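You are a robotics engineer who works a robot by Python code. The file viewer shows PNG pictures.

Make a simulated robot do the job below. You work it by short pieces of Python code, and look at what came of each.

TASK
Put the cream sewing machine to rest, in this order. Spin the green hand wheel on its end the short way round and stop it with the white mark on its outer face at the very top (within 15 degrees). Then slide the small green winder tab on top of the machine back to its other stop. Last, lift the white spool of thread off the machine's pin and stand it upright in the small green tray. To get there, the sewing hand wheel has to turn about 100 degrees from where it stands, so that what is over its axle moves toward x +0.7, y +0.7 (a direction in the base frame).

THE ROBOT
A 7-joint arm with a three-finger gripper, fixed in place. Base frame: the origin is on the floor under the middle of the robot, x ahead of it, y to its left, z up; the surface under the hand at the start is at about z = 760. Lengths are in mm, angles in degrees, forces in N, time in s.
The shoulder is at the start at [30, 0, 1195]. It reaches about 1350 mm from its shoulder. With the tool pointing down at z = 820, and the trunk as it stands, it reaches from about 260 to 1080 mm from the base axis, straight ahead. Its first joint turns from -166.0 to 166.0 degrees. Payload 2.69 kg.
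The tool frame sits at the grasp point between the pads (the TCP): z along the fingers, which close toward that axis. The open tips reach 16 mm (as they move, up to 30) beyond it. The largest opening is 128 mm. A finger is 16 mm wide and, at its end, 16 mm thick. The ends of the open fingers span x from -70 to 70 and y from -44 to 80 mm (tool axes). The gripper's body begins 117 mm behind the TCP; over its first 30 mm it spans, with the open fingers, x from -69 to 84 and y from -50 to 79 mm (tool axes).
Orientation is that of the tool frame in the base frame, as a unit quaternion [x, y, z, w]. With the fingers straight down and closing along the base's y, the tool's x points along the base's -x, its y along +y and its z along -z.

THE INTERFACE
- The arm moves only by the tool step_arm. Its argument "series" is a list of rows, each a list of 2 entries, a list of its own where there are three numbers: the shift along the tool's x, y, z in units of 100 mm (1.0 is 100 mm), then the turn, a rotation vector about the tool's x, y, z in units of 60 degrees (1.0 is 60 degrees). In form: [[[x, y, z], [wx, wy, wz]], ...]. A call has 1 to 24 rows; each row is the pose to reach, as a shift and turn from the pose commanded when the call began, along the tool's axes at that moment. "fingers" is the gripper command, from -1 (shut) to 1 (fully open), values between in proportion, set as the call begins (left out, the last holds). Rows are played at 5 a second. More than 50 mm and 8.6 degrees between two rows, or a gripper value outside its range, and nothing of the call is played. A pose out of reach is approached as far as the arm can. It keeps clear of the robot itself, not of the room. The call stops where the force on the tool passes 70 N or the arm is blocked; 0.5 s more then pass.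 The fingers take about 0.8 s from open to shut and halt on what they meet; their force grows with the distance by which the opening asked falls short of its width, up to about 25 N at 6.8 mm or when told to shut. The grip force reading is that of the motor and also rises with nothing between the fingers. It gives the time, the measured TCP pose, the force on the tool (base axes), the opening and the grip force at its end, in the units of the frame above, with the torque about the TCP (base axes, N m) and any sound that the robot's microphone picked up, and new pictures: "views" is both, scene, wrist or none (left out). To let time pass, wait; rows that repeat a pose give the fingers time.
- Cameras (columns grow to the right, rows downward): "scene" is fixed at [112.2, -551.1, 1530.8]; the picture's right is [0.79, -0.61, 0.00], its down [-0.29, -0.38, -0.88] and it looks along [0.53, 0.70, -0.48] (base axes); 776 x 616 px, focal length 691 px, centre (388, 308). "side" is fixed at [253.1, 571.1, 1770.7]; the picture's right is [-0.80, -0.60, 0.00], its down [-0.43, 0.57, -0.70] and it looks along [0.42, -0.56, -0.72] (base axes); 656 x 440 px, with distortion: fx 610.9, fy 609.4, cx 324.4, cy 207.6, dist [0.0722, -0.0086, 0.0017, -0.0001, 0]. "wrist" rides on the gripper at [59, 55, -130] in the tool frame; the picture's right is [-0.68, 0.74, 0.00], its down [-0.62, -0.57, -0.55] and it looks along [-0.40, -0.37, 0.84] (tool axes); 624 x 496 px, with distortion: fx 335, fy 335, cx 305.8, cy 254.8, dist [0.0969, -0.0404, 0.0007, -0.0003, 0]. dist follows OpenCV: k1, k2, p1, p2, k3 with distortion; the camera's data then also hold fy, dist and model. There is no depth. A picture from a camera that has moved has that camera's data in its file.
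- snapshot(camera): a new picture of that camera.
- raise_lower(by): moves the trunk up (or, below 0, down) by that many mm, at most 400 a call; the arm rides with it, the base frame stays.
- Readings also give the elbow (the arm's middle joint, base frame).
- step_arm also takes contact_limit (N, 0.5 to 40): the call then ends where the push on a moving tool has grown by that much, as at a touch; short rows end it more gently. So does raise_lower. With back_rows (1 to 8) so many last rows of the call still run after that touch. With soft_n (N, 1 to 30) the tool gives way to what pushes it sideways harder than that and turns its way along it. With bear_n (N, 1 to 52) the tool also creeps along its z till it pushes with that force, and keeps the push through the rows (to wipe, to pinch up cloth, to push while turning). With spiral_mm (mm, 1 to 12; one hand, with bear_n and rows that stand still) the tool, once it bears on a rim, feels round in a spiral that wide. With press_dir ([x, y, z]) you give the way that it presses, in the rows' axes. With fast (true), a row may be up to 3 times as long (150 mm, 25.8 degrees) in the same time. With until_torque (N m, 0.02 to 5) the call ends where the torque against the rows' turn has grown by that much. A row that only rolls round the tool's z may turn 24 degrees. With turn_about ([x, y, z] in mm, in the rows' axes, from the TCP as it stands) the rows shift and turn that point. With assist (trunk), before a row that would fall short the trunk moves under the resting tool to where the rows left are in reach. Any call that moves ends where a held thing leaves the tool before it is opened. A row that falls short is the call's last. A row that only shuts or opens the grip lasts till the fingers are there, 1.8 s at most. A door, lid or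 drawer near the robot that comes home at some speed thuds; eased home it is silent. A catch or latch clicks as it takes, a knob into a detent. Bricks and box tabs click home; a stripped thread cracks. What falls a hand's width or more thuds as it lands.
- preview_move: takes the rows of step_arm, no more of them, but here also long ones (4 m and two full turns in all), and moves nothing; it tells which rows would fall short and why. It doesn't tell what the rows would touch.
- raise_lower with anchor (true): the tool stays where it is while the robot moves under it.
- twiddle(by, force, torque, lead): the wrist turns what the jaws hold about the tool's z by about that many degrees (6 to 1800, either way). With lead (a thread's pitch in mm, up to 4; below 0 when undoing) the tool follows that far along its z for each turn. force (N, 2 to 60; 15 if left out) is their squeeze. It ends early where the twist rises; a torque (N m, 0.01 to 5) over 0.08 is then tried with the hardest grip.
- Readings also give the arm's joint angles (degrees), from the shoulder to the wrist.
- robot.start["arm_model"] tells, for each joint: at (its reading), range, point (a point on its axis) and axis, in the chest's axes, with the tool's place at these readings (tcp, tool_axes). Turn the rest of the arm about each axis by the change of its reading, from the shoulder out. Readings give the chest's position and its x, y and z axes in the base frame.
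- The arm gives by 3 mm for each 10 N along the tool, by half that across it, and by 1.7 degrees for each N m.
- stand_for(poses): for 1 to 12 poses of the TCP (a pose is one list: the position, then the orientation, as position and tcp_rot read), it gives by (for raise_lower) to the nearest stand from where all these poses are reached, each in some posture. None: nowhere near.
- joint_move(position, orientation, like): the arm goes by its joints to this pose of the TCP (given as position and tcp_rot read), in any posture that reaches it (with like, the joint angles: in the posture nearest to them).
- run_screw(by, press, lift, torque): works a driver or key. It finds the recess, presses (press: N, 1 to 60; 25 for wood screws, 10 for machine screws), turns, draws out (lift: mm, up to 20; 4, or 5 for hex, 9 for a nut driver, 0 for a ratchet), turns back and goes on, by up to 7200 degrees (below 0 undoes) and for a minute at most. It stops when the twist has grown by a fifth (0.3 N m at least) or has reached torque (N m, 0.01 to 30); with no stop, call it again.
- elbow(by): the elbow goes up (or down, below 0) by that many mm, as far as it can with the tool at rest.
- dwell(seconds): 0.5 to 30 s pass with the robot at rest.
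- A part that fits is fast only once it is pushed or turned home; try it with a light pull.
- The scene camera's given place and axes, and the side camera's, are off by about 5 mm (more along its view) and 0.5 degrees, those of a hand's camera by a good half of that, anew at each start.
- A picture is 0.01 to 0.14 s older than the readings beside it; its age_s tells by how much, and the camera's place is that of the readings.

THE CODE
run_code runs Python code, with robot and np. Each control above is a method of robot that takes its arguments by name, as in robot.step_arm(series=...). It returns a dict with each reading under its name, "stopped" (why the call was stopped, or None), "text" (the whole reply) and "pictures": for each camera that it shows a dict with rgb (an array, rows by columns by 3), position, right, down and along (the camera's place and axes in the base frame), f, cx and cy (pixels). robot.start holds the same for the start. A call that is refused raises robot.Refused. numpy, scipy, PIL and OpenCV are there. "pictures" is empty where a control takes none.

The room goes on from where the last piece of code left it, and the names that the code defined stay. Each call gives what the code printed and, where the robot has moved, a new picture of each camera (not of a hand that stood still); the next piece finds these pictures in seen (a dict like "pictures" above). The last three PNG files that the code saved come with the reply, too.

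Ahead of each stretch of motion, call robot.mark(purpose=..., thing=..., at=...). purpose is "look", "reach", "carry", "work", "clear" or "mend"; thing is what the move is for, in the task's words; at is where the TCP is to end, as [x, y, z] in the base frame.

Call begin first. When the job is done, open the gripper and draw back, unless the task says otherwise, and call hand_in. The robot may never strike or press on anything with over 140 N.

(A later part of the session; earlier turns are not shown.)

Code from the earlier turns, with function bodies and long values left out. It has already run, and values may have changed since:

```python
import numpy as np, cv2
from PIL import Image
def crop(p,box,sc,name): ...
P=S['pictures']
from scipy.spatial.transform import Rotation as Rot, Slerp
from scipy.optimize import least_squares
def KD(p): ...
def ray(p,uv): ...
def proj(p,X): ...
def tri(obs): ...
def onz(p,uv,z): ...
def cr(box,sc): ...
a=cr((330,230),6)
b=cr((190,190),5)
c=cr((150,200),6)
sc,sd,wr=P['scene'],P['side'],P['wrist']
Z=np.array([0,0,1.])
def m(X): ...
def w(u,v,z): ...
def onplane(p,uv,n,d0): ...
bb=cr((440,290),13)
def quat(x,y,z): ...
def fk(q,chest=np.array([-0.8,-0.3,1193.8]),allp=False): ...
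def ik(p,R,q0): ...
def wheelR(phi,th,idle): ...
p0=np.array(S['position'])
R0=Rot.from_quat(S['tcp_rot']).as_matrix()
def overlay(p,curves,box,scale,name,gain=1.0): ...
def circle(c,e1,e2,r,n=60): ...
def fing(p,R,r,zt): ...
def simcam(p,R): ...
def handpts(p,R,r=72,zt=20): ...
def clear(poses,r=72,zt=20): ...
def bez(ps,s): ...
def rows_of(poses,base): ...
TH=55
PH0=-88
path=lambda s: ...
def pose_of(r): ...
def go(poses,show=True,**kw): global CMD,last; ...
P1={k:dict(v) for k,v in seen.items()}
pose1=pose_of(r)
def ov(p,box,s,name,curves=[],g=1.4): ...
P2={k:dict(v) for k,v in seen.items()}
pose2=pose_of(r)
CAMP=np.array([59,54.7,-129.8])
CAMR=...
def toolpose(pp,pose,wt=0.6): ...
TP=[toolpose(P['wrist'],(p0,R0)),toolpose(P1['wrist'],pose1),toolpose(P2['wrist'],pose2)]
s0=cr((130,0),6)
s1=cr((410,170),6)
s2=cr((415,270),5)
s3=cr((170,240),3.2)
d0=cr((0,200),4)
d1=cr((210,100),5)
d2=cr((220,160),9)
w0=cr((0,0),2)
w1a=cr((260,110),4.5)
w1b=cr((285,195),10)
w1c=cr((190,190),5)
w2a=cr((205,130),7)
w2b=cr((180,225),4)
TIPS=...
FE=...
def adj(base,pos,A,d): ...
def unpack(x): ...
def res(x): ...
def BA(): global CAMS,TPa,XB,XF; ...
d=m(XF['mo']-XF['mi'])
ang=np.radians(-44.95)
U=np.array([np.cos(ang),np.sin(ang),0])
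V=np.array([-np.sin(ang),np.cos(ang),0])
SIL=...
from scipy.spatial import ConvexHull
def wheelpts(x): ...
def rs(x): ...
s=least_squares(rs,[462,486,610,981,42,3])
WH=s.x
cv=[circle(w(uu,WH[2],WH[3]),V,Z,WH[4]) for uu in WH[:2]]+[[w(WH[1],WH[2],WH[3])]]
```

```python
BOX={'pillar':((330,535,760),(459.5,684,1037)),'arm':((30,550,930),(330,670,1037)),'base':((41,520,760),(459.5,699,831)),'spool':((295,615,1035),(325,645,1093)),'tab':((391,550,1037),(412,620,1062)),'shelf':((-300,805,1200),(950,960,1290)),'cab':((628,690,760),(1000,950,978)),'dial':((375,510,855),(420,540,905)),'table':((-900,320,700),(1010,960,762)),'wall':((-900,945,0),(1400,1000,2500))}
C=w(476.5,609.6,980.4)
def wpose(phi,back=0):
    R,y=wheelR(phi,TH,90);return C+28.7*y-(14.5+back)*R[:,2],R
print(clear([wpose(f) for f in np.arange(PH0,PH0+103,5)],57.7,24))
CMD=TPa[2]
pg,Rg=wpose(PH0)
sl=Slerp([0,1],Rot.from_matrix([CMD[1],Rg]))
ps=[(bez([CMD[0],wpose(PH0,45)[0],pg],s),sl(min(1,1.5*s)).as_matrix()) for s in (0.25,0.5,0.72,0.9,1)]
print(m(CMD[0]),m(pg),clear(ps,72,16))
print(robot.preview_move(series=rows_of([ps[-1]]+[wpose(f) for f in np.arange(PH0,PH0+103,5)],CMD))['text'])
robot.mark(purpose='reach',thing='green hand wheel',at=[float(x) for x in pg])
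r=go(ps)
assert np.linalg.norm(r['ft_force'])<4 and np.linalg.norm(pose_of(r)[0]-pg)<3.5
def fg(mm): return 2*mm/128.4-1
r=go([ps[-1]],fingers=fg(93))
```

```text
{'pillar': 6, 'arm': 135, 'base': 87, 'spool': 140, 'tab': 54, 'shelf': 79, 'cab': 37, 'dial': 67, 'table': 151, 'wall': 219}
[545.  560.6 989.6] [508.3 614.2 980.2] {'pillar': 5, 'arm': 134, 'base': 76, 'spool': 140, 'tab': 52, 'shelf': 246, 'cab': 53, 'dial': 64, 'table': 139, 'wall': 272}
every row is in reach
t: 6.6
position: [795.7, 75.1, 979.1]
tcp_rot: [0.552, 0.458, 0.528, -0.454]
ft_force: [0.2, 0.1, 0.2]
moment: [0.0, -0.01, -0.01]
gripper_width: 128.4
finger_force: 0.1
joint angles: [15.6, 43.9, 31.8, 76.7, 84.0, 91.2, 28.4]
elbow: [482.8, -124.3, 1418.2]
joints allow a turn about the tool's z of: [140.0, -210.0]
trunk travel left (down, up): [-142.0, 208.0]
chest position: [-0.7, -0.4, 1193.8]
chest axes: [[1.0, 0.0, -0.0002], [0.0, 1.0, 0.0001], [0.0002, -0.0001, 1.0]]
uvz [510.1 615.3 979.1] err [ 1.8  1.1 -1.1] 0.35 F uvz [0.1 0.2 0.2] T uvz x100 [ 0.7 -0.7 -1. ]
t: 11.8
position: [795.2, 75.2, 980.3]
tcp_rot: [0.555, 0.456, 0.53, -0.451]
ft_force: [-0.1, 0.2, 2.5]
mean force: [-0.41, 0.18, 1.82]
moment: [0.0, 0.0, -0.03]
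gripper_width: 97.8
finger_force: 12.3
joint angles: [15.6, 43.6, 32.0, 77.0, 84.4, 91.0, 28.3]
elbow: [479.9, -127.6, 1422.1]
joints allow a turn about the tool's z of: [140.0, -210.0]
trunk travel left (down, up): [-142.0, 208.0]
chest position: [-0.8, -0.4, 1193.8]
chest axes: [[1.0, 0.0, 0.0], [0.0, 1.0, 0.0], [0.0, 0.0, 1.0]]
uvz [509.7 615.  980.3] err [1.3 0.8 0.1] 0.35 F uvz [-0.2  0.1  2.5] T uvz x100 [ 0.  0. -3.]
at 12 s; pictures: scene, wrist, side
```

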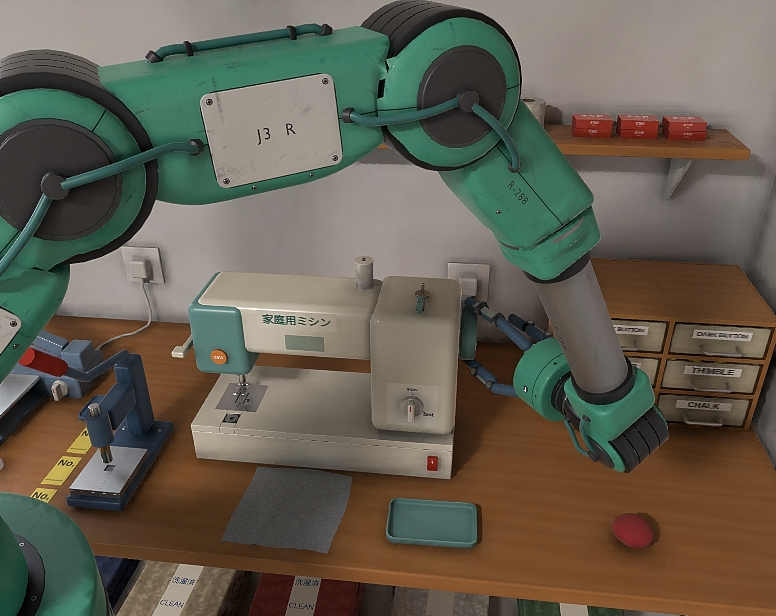

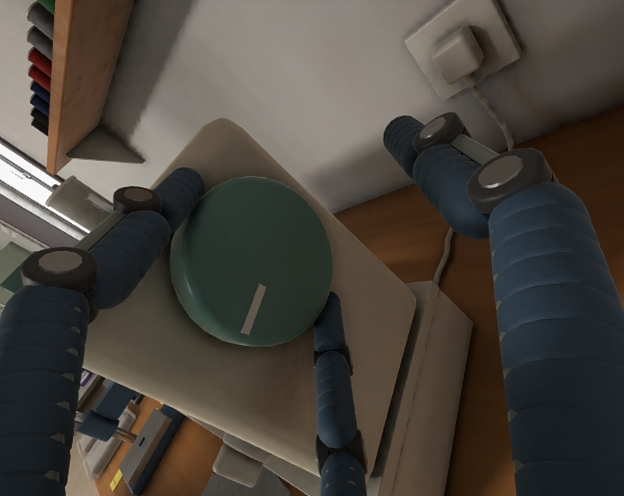

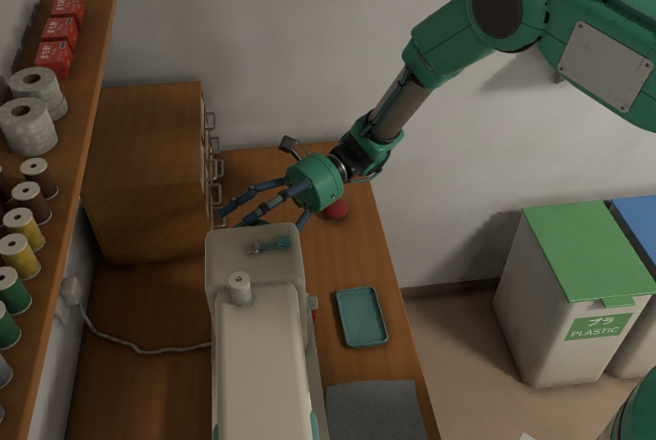

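```python
P3={k:dict(v) for k,v in seen.items()};pose3=pose_of(r)
robot.mark(purpose='work',thing='green hand wheel',at=[float(x) for x in wpose(PH0+100)[0]])
r=go([wpose(PH0+f) for f in [3,8,14,20,26,32,38,44,50,56,62,68,74,80,86,92,97,100]],contact_limit=20,views='wrist')
def wcam(pp):
    return adj(pp,pp['position'],KD(pp)[2].T,XB[12:18])
def markang(pp,name=None):
    cm=wcam(pp);g=np.arange(-45,45,0.125);vv,zz=np.meshgrid(g,-g)
    X=486.2*U+(609.6+vv.ravel())[:,None]*V+(980.4+zz.ravel())[:,None]*Z
    uv=proj(cm,X).reshape(len(g),len(g),2).astype(np.float32)
    im=cv2.remap(pp['rgb'],uv[...,0],uv[...,1],cv2.INTER_CUBIC)
    if name: Image.fromarray(np.clip(im*1.5,0,255).astype(np.uint8)).save(name)
    f=im.astype(float);k=(f[...,0]>f[...,1]*0.97)&(f[...,0]>70)&(np.hypot(vv,zz)<37)
    Q=np.c_[vv[k],zz[k]];cc=Q.mean(0);e=np.linalg.svd(Q-cc,full_matrices=False)[2][0];e*=np.sign(e@cc)
    return np.degrees(np.arctan2(*cc)),np.degrees(np.arctan2(*e)),cc
print(markang(P3['wrist']),markang(r['pictures']['wrist'],'a.png'))
```

```text
t: 15.9
position: [790.1, 71.9, 974.3]
tcp_rot: [0.889, 0.332, -0.207, -0.236]
ft_force: [-1.4, 7.0, 1.2]
moment: [0.13, 0.08, 0.07]
gripper_width: 97.8
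finger_force: 12.0
joint angles: [0.6, 49.6, 11.5, 65.6, 16.1, 86.8, 132.6]
elbow: [503.4, -5.3, 1469.4]
joints allow a turn about the tool's z of: [40.0, -300.0]
trunk travel left (down, up): [-142.0, 208.0]
chest position: [-0.8, -0.2, 1193.9]
chest axes: [[1.0, 0.0, 0.0], [0.0, 1.0, -0.0002], [0.0, 0.0002, 1.0]]
uvz [508.4 609.1 974.3] err [ 0.   0.4 -1.6] 0.37 F uvz [-5.9  4.   1.2] T uvz x100 [ 3.5 14.8  7. ]
(np.float64(-97.41968357021497), np.float64(-98.94057185184882), array([-25.7,  -3.3])) (np.float64(3.2644355561525855), np.float64(1.355391526518169), array([ 1.5, 25.5]))
at 16 s; pictures: scene, wrist, side, a.png
```

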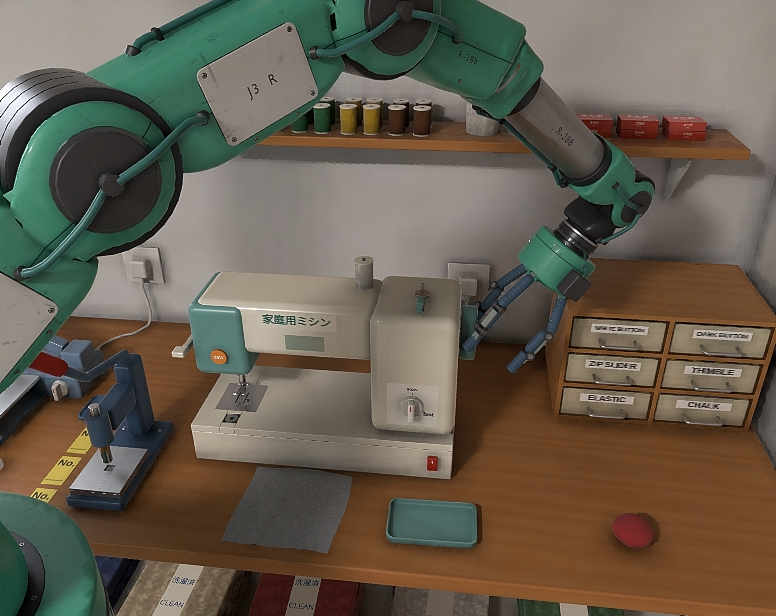

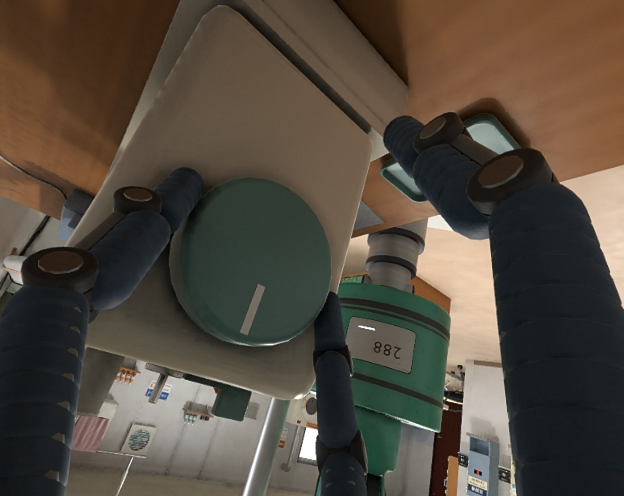

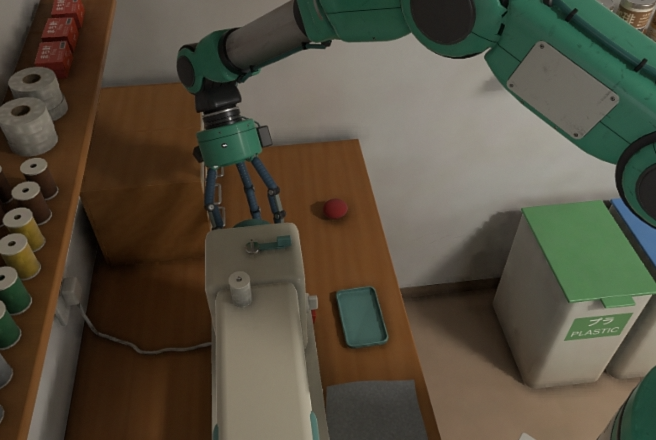

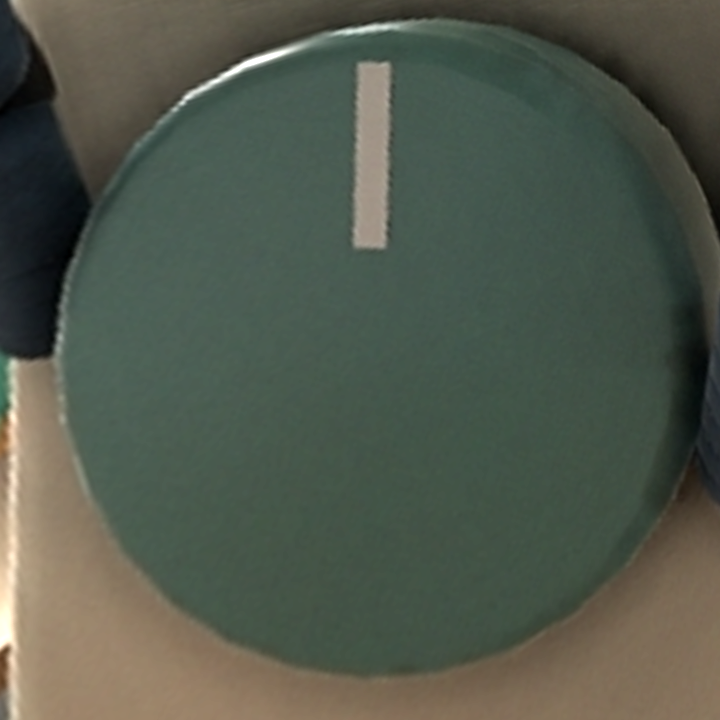

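```python
P4={k:dict(v) for k,v in seen.items()};pose4=pose_of(r)
def boxc(l,h):
    (a0,b0,c0),(a1,b1,c1)=l,h
    return [[w(a0,b0,z),w(a1,b0,z),w(a1,b1,z),w(a0,b1,z),w(a0,b0,z)] for z in (c0,c1)]+[[w(x,y,c0),w(x,y,c1)] for x in (a0,a1) for y in (b0,b1)]
cv=boxc((398.3,551.5,1039),(404.3,569.5,1059))+[circle(w(309.7,629.6,z),U,V,14) for z in (1036,1084.7)]
ov(CAMS[1],(260,110,390,290),6,'a.png',cv)
ov(wcam(P4['wrist']),(60,335,300,440),5,'b.png',cv+[[w(450,545,1036),w(450,675,1036)]],g=2.2)
print([m(onz(CAMS['sc'],s3(*q),774)) for q in [(708,826),(978,842),(984,972),(690,955)]])
print([m(onz(CAMS['sd'],b(*q),774)) for q in [(728,505),(917,478),(996,760),(787,785)]])
ov(CAMS['sc'],(340,245,440,325),10,'c.png',cv)
```

```text
[array([372.3, 455.8, 774. ]), array([498.7, 460.8, 774. ]), array([502.4, 383.1, 774. ]), array([373.9, 377.1, 774. ])]
[array([497.5, 462.4, 774. ]), array([500.2, 385. , 774. ]), array([368.5, 381. , 774. ]), array([368.7, 459.8, 774. ])]
at 16 s; pictures: a.png, b.png, c.png
```

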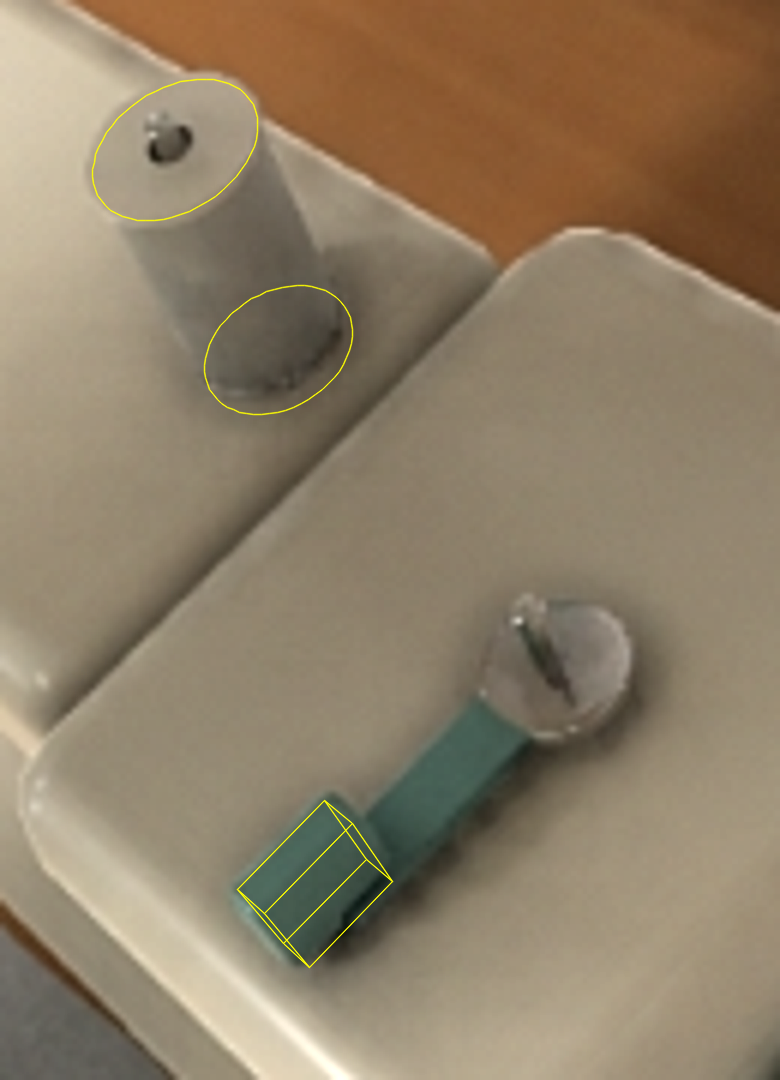

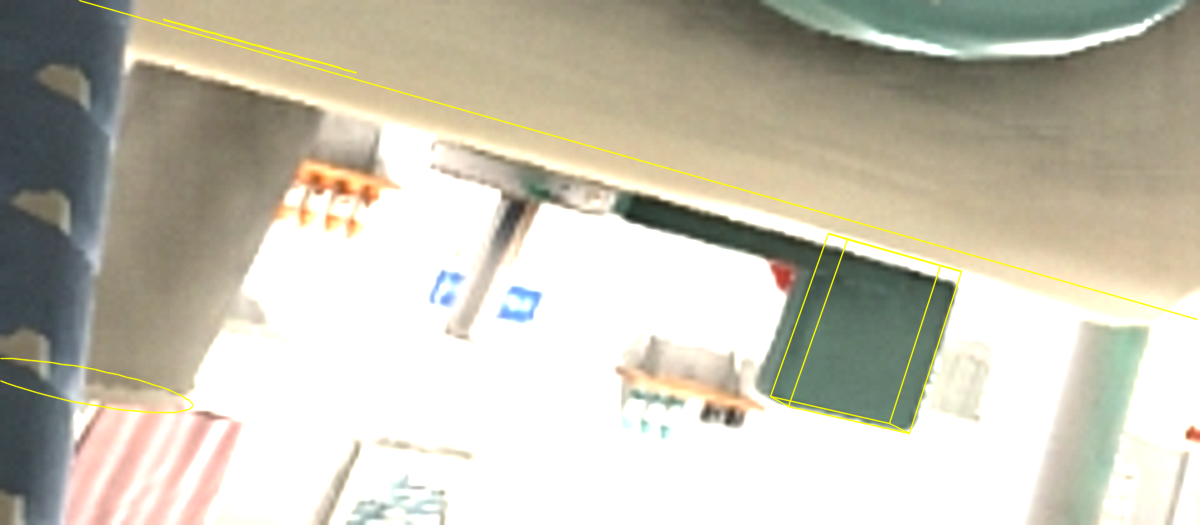

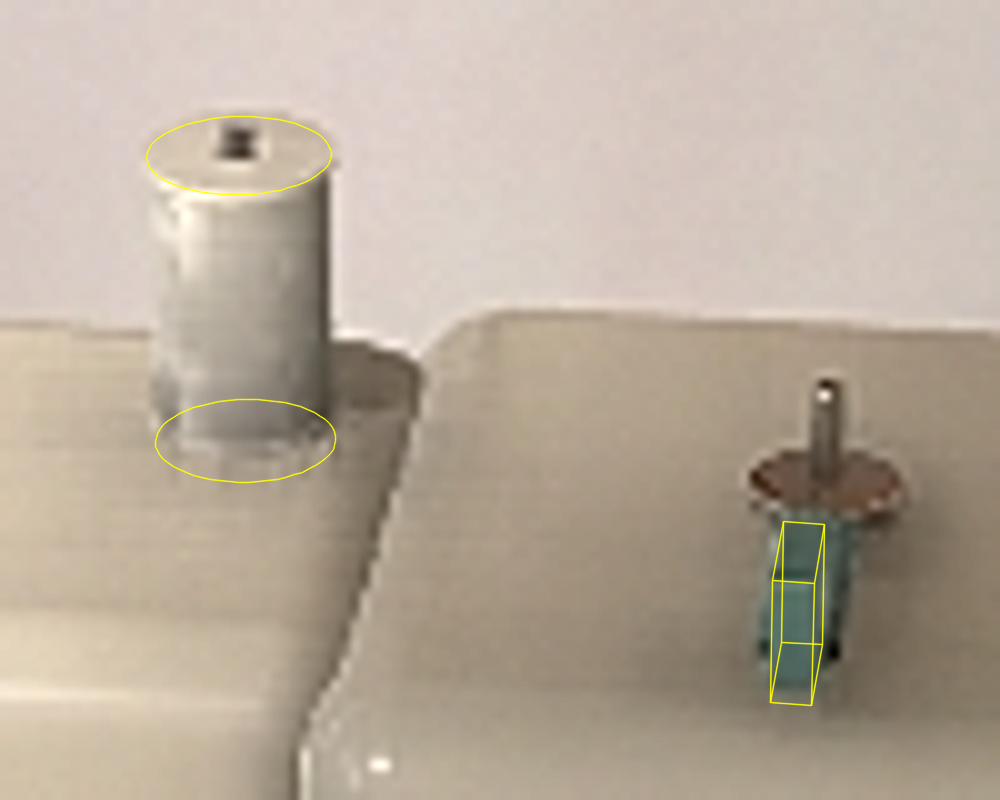

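```python
def downR(toolang_along_U):
    a_=np.radians(toolang_along_U)
    x=U*np.cos(a_)+V*np.sin(a_);z=-Z;return np.array([x,np.cross(z,x),z]).T
Rt=downR(120);print(m(Rt@[np.cos(np.radians(210)),np.sin(np.radians(210)),0]))
ptab=w(401.3,552.6,1076)
pb,Rb=wpose(PH0+100,62)
sl=Slerp([0,1],Rot.from_matrix([Rb,Rt]))
cp=[pb,pb-45*Rb[:,2]+20*Z,w(470,570,1150),w(398,552,1150),ptab]
ps=[(bez(cp,s),sl(min(1,s/0.8)).as_matrix()) for s in list(np.linspace(0,0.9,11)[1:])+[0.96,1]]
BOX['pillar']=((330,535,760),(459.5,684,1040));BOX['wheel']=((460,567,938),(486,652,1023));BOX['tab']=((398,551,1040),(405,572,1060))
for p in ps: 
    c1,c2=clear([p],62,25),clear([p],26,29);print(m(p[0]),[(k,c1[k],c2[k]) for k in ('pillar','wheel','tab','spool','shelf')])
pv=robot.preview_move(series=rows_of([(pb,Rb)]+ps,CMD))['text'];print(pv)
```

```text
[-0. -1.  0.]
[ 547.5  619.1 1046.1] [('pillar', 40, 55), ('wheel', 23, 29), ('tab', 100, 114), ('spool', 176, 190), ('shelf', 68, 68)]
[ 541.5  614.5 1066.5] [('pillar', 35, 50), ('wheel', 29, 32), ('tab', 98, 109), ('spool', 167, 183), ('shelf', 75, 75)]
[ 528.4  606.7 1085.6] [('pillar', 34, 43), ('wheel', 43, 39), ('tab', 91, 98), ('spool', 150, 170), ('shelf', 83, 83)]
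[ 510.3  597.3 1102.1] [('pillar', 42, 42), ('wheel', 59, 51), ('tab', 83, 85), ('spool', 130, 152), ('shelf', 90, 90)]
[ 489.4  587.2 1115.1] [('pillar', 54, 47), ('wheel', 71, 58), ('tab', 70, 67), ('spool', 107, 132), ('shelf', 100, 100)]
[ 467.6  577.5 1123.8] [('pillar', 61, 53), ('wheel', 69, 64), ('tab', 59, 53), ('spool', 85, 112), ('shelf', 110, 110)]
[ 446.6  568.8 1127.3] [('pillar', 63, 52), ('wheel', 69, 69), ('tab', 52, 42), ('spool', 64, 95), ('shelf', 121, 121)]
[ 428.2  561.7 1125. ] [('pillar', 57, 51), ('wheel', 70, 69), ('tab', 49, 34), ('spool', 47, 81), ('shelf', 131, 131)]
[ 413.7  556.6 1116.5] [('pillar', 48, 44), ('wheel', 65, 65), ('tab', 47, 25), ('spool', 36, 69), ('shelf', 140, 140)]
[ 404.3  553.5 1101.2] [('pillar', 33, 29), ('wheel', 50, 55), ('tab', 45, 15), ('spool', 28, 58), ('shelf', 143, 143)]
[ 401.5  552.7 1087.1] [('pillar', 19, 15), ('wheel', 36, 46), ('tab', 43, 10), ('spool', 22, 54), ('shelf', 144, 144)]
[ 401.3  552.6 1076. ] [('pillar', 8, 4), ('wheel', 25, 38), ('tab', 42, 10), ('spool', 20, 54), ('shelf', 144, 144)]
every row is in reach
at 16 s; pictures: scene, wrist, side
```

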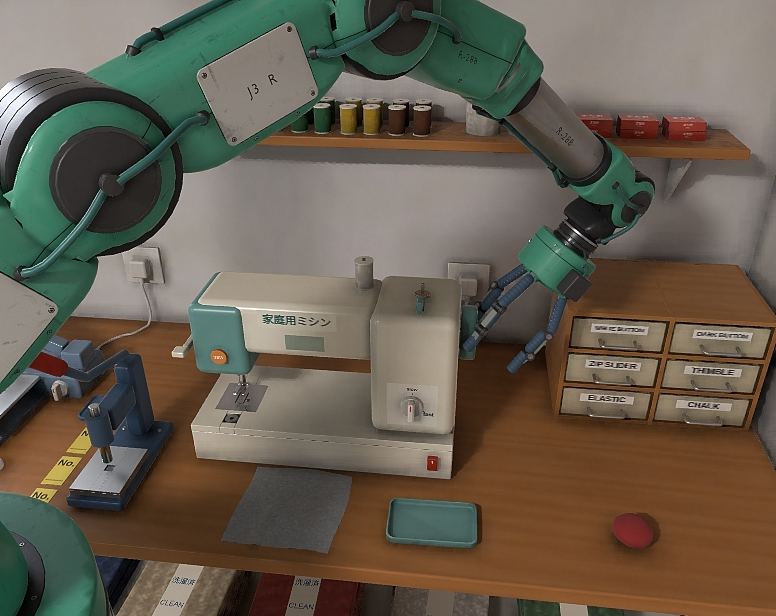

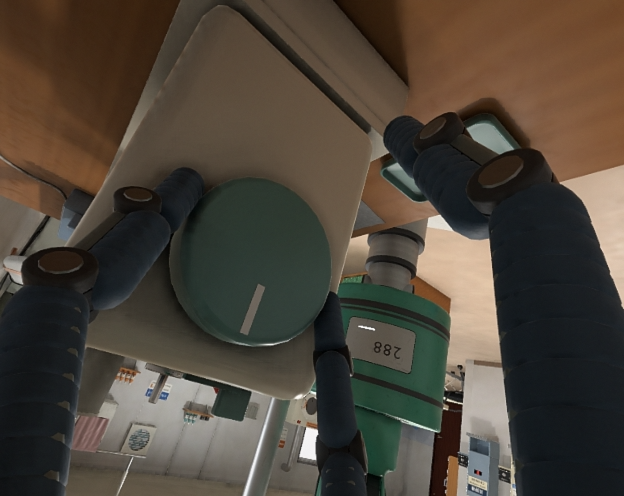

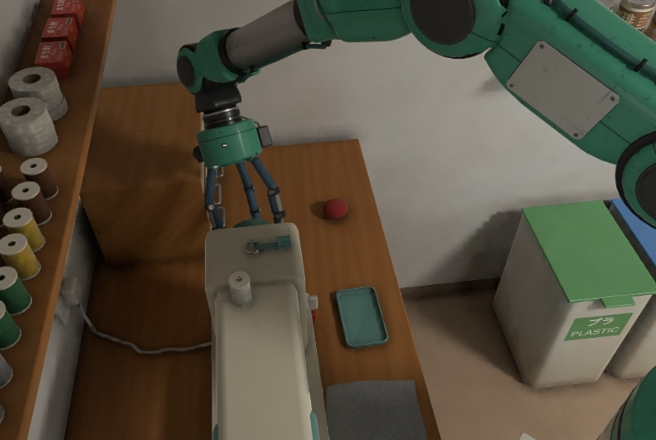

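```python
robot.mark(purpose='clear',thing='green hand wheel',at=[float(x) for x in pb])
r=go([CMD],fingers=fg(116),show=False);print(r['gripper_width'],r['ft_force'])
assert r['gripper_width']>108
r=go([wpose(PH0+100,d) for d in (15,38,62)],show=False);assert not r['stopped']
robot.mark(purpose='reach',thing='small green winder tab',at=[float(x) for x in ptab])
r=go(ps,fingers=fg(35))
```

```text
115.5 [0.6, 0.6, 0.5]
t: 21.6
position: [675.6, 107.4, 1074.2]
tcp_rot: [0.794, 0.608, 0.0, 0.003]
ft_force: [1.2, 0.9, -0.7]
moment: [-0.02, 0.0, 0.0]
gripper_width: 34.9
finger_force: 0.0
joint angles: [-9.5, 12.6, 21.1, 99.2, -0.4, 47.0, 114.9]
elbow: [278.2, 38.7, 1668.2]
joints allow a turn about the tool's z of: [50.0, -280.0]
trunk travel left (down, up): [-142.0, 208.0]
chest position: [-0.9, -0.3, 1193.8]
chest axes: [[1.0, 0.0, 0.0], [0.0, 1.0, 0.0], [0.0, 0.0, 1.0]]
uvz [ 402.3  553.3 1074.2] err [ 1.   0.7 -1.8] 0.38 F uvz [ 0.2  1.5 -0.7] T uvz x100 [-1.4 -1.4  0. ]
at 22 s; pictures: scene, wrist, side
```

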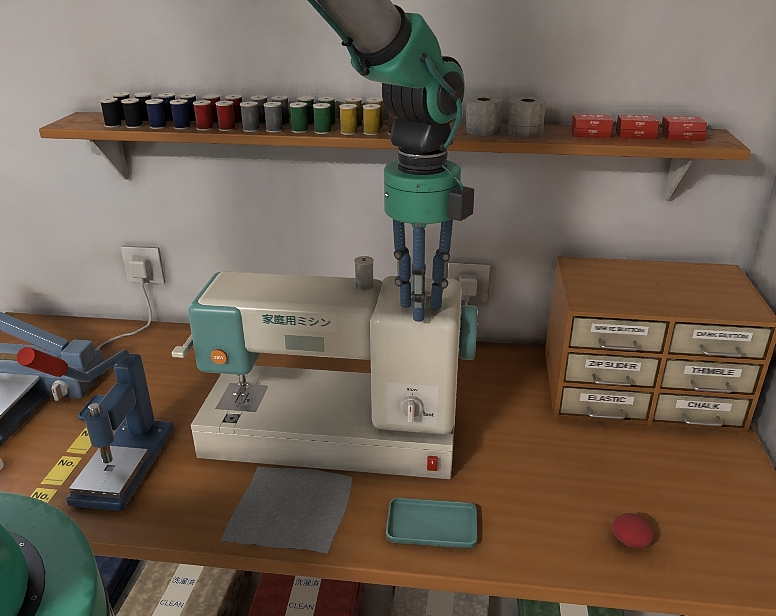

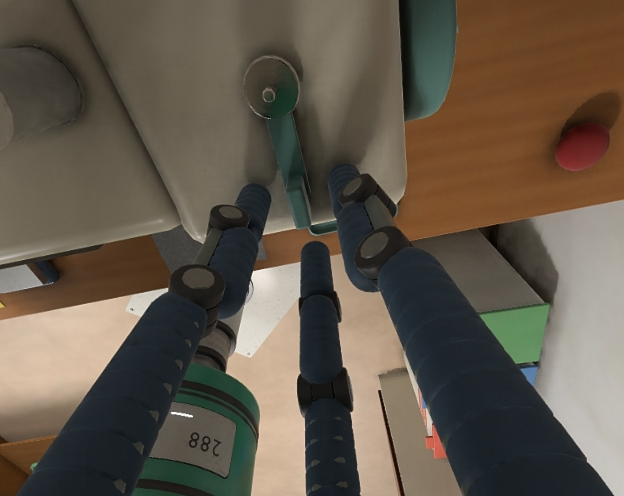

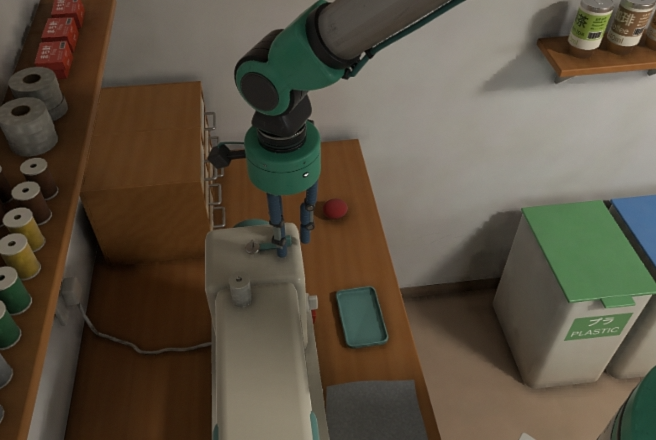

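```python
P5={k:dict(v) for k,v in seen.items()};pose5=toolpose(P5['wrist'],pose_of(r));print(m(pose5[0]))
def fcam(k,pp): o=dict(CAMS[k]);o['rgb']=pp['rgb'];return o
cv=boxc((398.3,551.5,1041),(404.3,571.5,1059.5))+[circle(w(309.7,629.6,z),U,V,14.5) for z in (1040,1085)]+fing(*pose5,25.5,28)[::2]+[circle(w(401.6,609.6,1044.5),U,V,11)]
ov(wcam(P5['wrist']),(0,30,400,290),3,'a.png',cv,g=1.8)
ov(fcam('sd',P5['side']),(235,205,325,275),11,'b.png',cv)
ov(fcam('sc',P5['scene']),(380,260,470,335),11,'c.png',cv)
```

```text
[ 402.2  553.1 1075.2]
at 22 s; pictures: a.png, b.png, c.png
```

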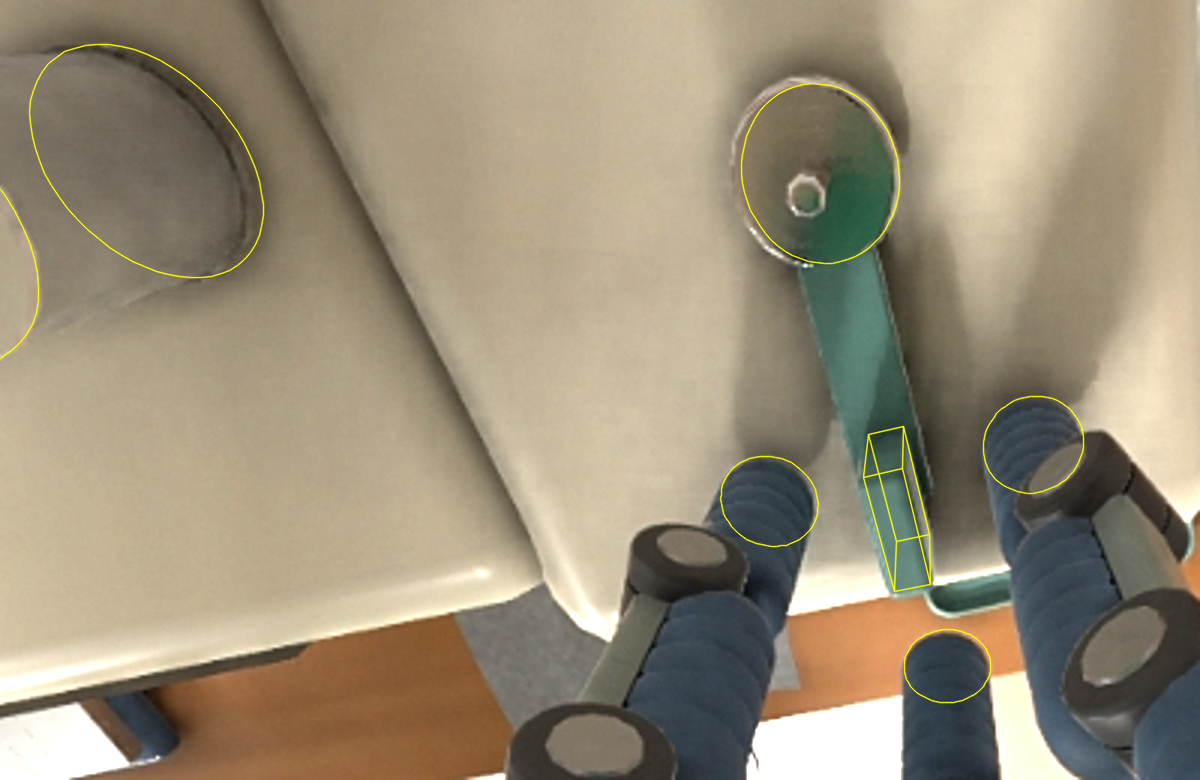

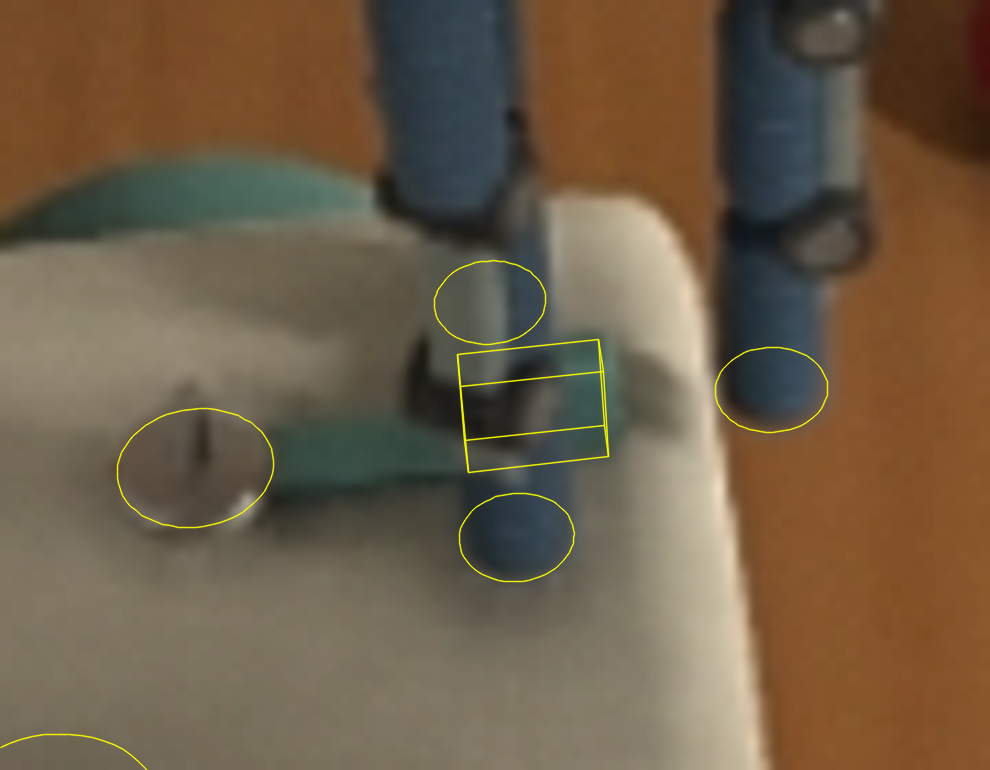

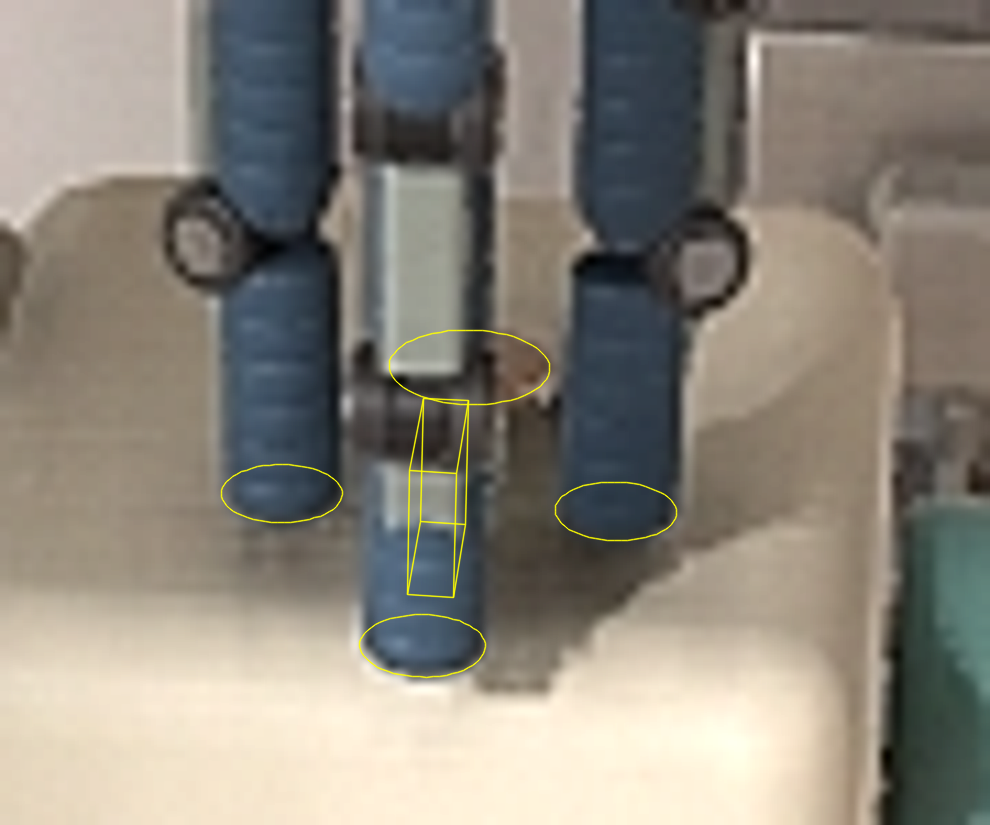

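```python
pc=CMD[0]-1.0*U
r=go([(pc,Rt)],fingers=fg(3))
if r['gripper_width']>14: r=go([(pc,Rt)])
print('---')
robot.mark(purpose='work',thing='small green winder tab',at=[float(x) for x in pc-14*U])
r=go([(pc-U*1.4*i,Rt) for i in range(1,22)],contact_limit=9)
```

```text
t: 22.3
position: [675.1, 106.6, 1074.6]
tcp_rot: [0.794, 0.608, 0.0, 0.003]
ft_force: [-0.2, -0.6, 0.7]
moment: [-0.03, 0.01, -0.04]
gripper_width: 11.8
finger_force: 18.9
joint angles: [-9.5, 12.5, 21.1, 99.3, -0.4, 46.9, 115.0]
elbow: [275.3, 38.7, 1669.4]
joints allow a turn about the tool's z of: [50.0, -280.0]
trunk travel left (down, up): [-142.0, 208.0]
chest position: [-0.8, -0.4, 1193.8]
chest axes: [[1.0, 0.0, -0.0001], [0.0, 1.0, 0.0], [0.0001, 0.0, 1.0]]
uvz [ 402.5  552.4 1074.6] err [ 2.2 -0.2 -1.4] 0.38 F uvz [ 0.3 -0.6  0.7] T uvz x100 [-2.8 -1.4 -4. ]
---
t: 25.1
position: [666.8, 115.8, 1073.7]
tcp_rot: [0.794, 0.608, 0.0, 0.003]
ft_force: [-0.4, -0.5, 1.4]
moment: [-0.02, 0.03, 0.01]
gripper_width: 11.8
finger_force: 19.1
joint angles: [-10.4, 11.8, 21.4, 100.1, -0.5, 46.6, 115.8]
elbow: [270.4, 44.3, 1670.0]
joints allow a turn about the tool's z of: [50.0, -280.0]
trunk travel left (down, up): [-142.0, 208.0]
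chest position: [-0.8, -0.4, 1193.8]
chest axes: [[1.0, 0.0, -0.0001], [0.0, 1.0, 0.0], [0.0001, 0.0, 1.0]]
stopped in row 11: the force on the tool changed by as much as was asked; the commanded pose now lies on the row's line, as far along as the tool got
uvz [ 390.1  553.  1073.7] err [19.2  0.4 -2.3] 0.38 F uvz [ 0.1 -0.6  1.4] T uvz x100 [-3.5  0.7  1. ]
at 25 s; pictures: scene, wrist, side
```

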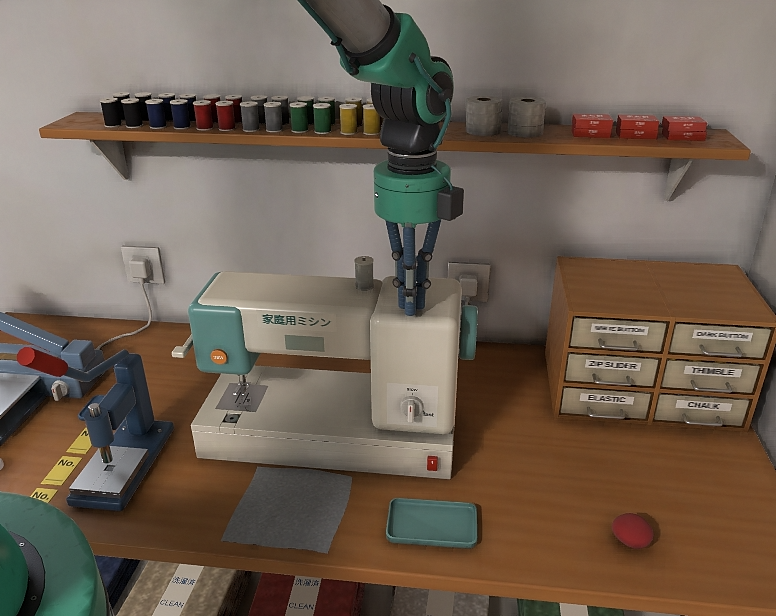

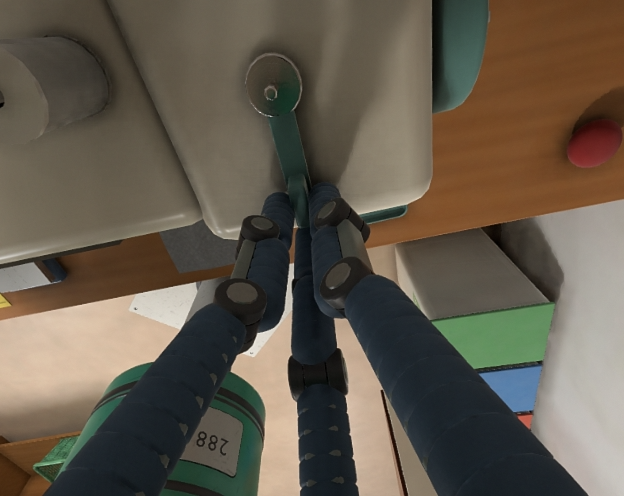

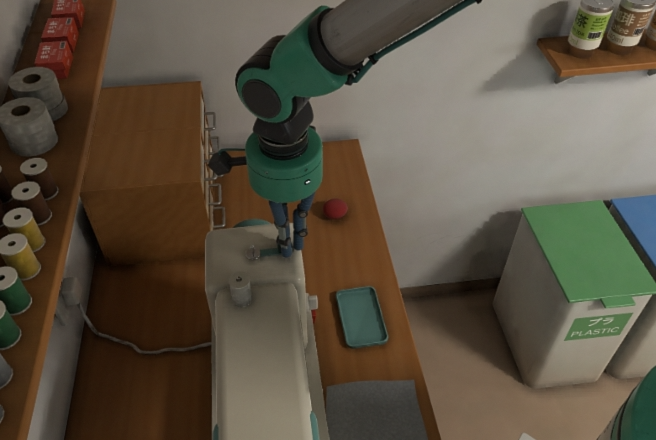

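```python
P6={k:dict(v) for k,v in seen.items()};pose6=toolpose(P6['wrist'],pose_of(r));print(m(pose6[0]))
CMD=(pose6[0],Rt)
r=go([(CMD[0]-U*d,Rt) for d in (1,2)],views='wrist')
def topview(pp,z,ur,vr,s=8):
    cm=wcam(pp);uu,vv=np.meshgrid(np.arange(*ur,1/s),np.arange(vr[1],vr[0],-1/s))
    X=uu.ravel()[:,None]*U+vv.ravel()[:,None]*V+z*Z
    uv=proj(cm,X).reshape(*uu.shape,2).astype(np.float32)
    return np.clip(cv2.remap(pp['rgb'],uv[...,0],uv[...,1],cv2.INTER_CUBIC)*1.7,0,255).astype(np.uint8)
Image.fromarray(np.vstack([topview(pp,1044.5,(285,425),(592,632)) for pp in (P5['wrist'],P6['wrist'],r['pictures']['wrist'])])).save('a.png')
```

```text
[ 389.7  552.7 1074.2]
t: 25.5
position: [666.7, 115.8, 1073.7]
tcp_rot: [0.794, 0.607, -0.001, 0.004]
ft_force: [4.8, -4.4, -0.1]
moment: [0.01, -0.08, -0.04]
gripper_width: 11.8
finger_force: 19.5
joint angles: [-10.4, 11.7, 21.4, 100.2, -0.5, 46.5, 116.0]
elbow: [269.1, 42.9, 1670.6]
joints allow a turn about the tool's z of: [50.0, -280.0]
trunk travel left (down, up): [-142.0, 208.0]
chest position: [-0.6, -0.5, 1193.8]
chest axes: [[1.0, 0.0, -0.0003], [0.0, 1.0, 0.0001], [0.0003, -0.0001, 1.0]]
uvz [ 390.   553.  1073.7] err [ 2.3  0.3 -0.5] 0.54 F uvz [ 6.5  0.3 -0.1] T uvz x100 [ 6.4 -5.  -4. ]
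at 26 s; pictures: scene, wrist, side, a.png
```

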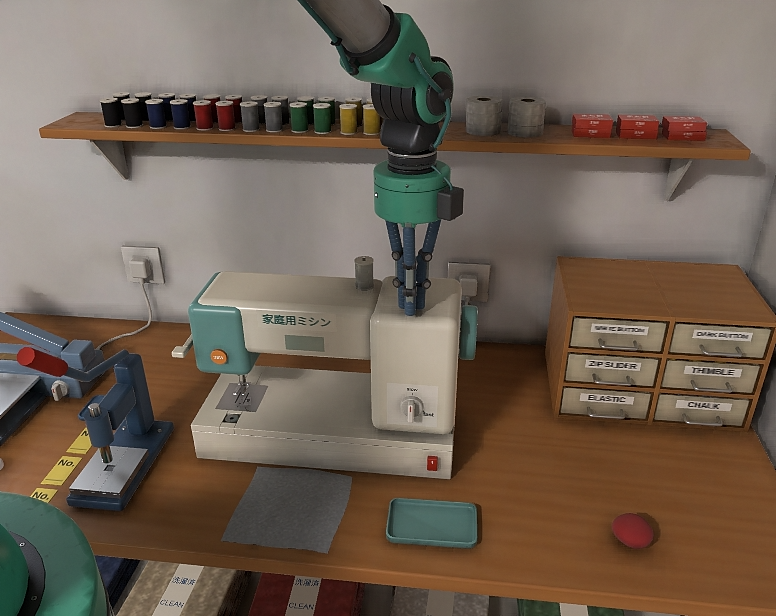

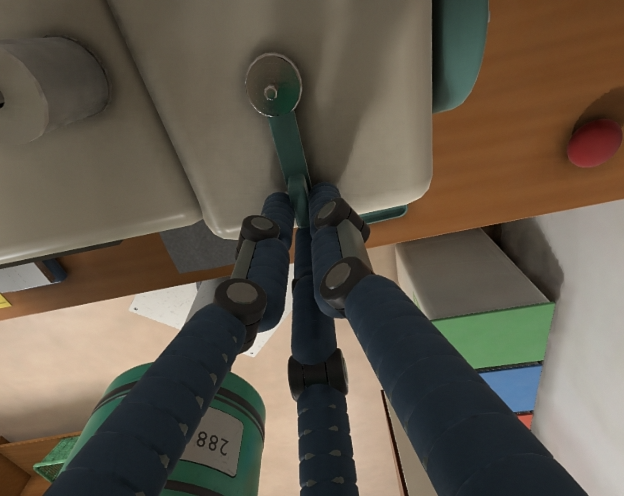

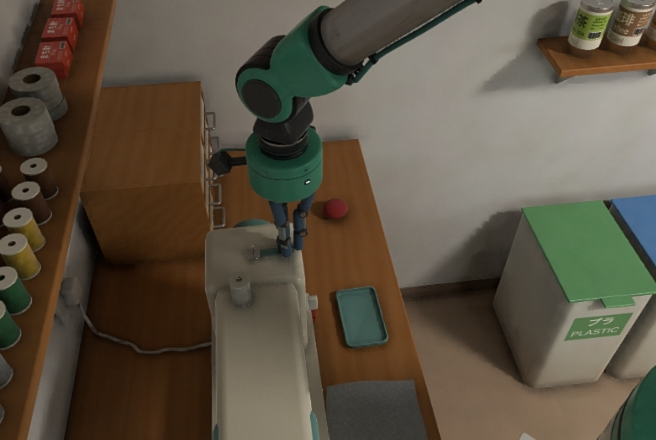

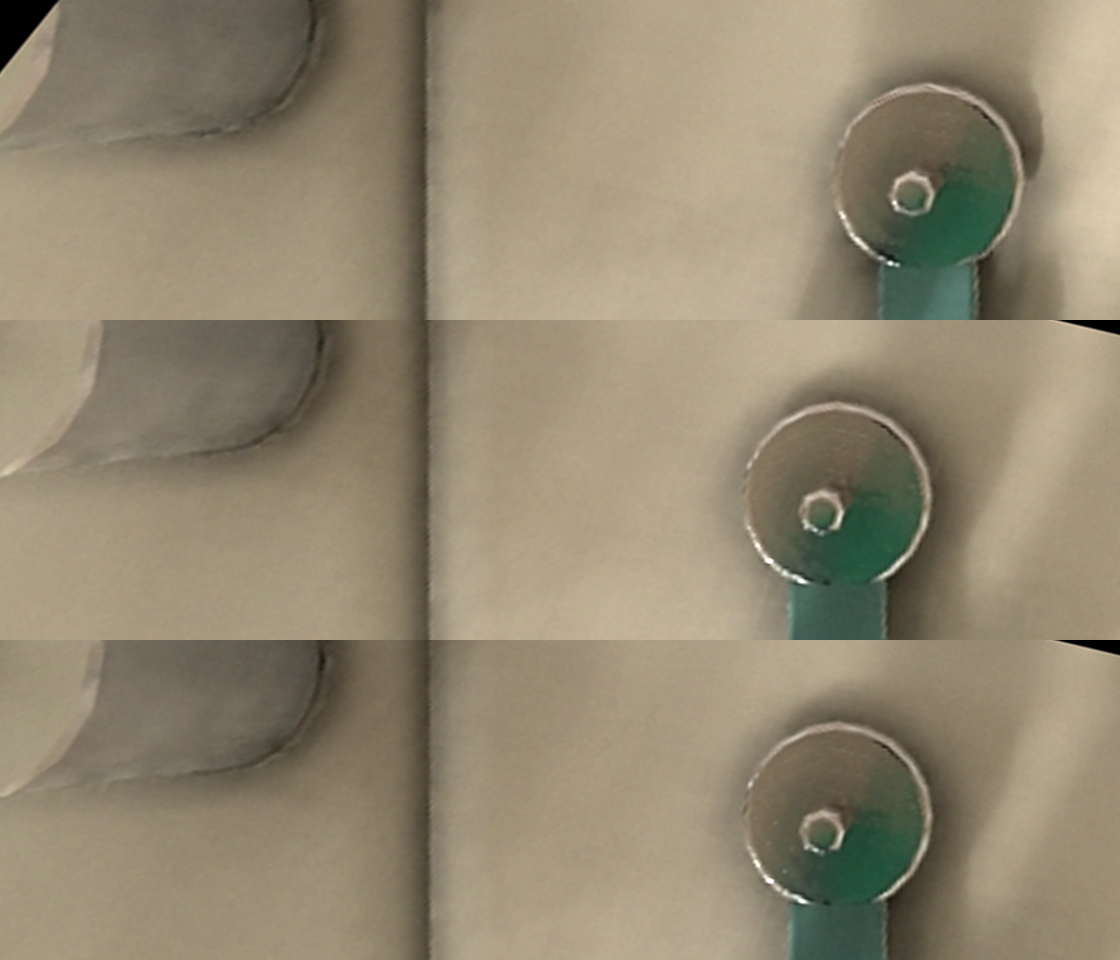

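```python
BOX['tab']=((386,550,1040),(394,572,1060));BOX['wpin']=((386,606,1040),(393,613,1062));BOX['spool']=((297,617,1040),(322,642,1091))
psp=w(309.4,629.6,1082)
pa=CMD[0].copy()
cp=[pa,pa+70*Z,(pa+psp)/2+85*Z,psp+80*Z,psp+55*Z,psp]
ps=[(bez(cp,s),Rt) for s in (0.05,0.13,0.23,0.34,0.45,0.56,0.67,0.77,0.86,0.94,1)]
cl=clear([(bez(cp,s),Rt) for s in np.linspace(0,1,40)],36.5,30);print(cl)
assert min(cl['spool'],cl['tab'],cl['wpin'])>7
robot.mark(purpose='clear',thing='small green winder tab',at=[float(x) for x in ps[2][0]])
r=go([CMD],fingers=fg(57),show=False);print(r['gripper_width'],m(r['position']))
assert r['gripper_width']>40
robot.mark(purpose='reach',thing='white spool of thread',at=[float(x) for x in psp])
r=go(ps,views='wrist')
pp=r['pictures']['wrist'];pose7=toolpose(pp,pose_of(r));print(m(pose7[0]))
ov(wcam(pp),(200,130,420,320),5,'a.png',[circle(w(309.4,629.6,z),U,V,14.5) for z in (1040,1085)]+fing(*pose7,36.5,28)[::2],g=1.8)
```

```text
{'pillar': 1, 'arm': 12, 'base': 210, 'spool': 10, 'tab': 16, 'shelf': 67, 'cab': 242, 'dial': 136, 'table': 279, 'wall': 207, 'wheel': 40, 'wpin': 34}
56.6 [ 390.2  553.1 1074.2]
t: 30.5
position: [663.5, 226.4, 1083.3]
tcp_rot: [0.794, 0.608, 0.0, 0.003]
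ft_force: [0.7, -0.3, 0.4]
moment: [-0.02, -0.02, -0.01]
gripper_width: 56.6
finger_force: 0.1
joint angles: [-19.8, 13.9, 20.8, 96.5, -0.4, 48.7, 125.2]
elbow: [273.5, 87.1, 1664.0]
joints allow a turn about the tool's z of: [40.0, -290.0]
trunk travel left (down, up): [-142.0, 208.0]
chest position: [-0.9, -0.4, 1193.8]
chest axes: [[1.0, 0.0, 0.0], [0.0, 1.0, 0.0], [0.0, 0.0, 1.0]]
uvz [ 309.6  629.  1083.3] err [ 0.2 -0.6  1.3] 0.38 F uvz [0.7 0.3 0.4] T uvz x100 [-0.  -2.8 -1. ]
[ 309.4  629.8 1082.1]
at 30 s; pictures: scene, wrist, side, a.png
```

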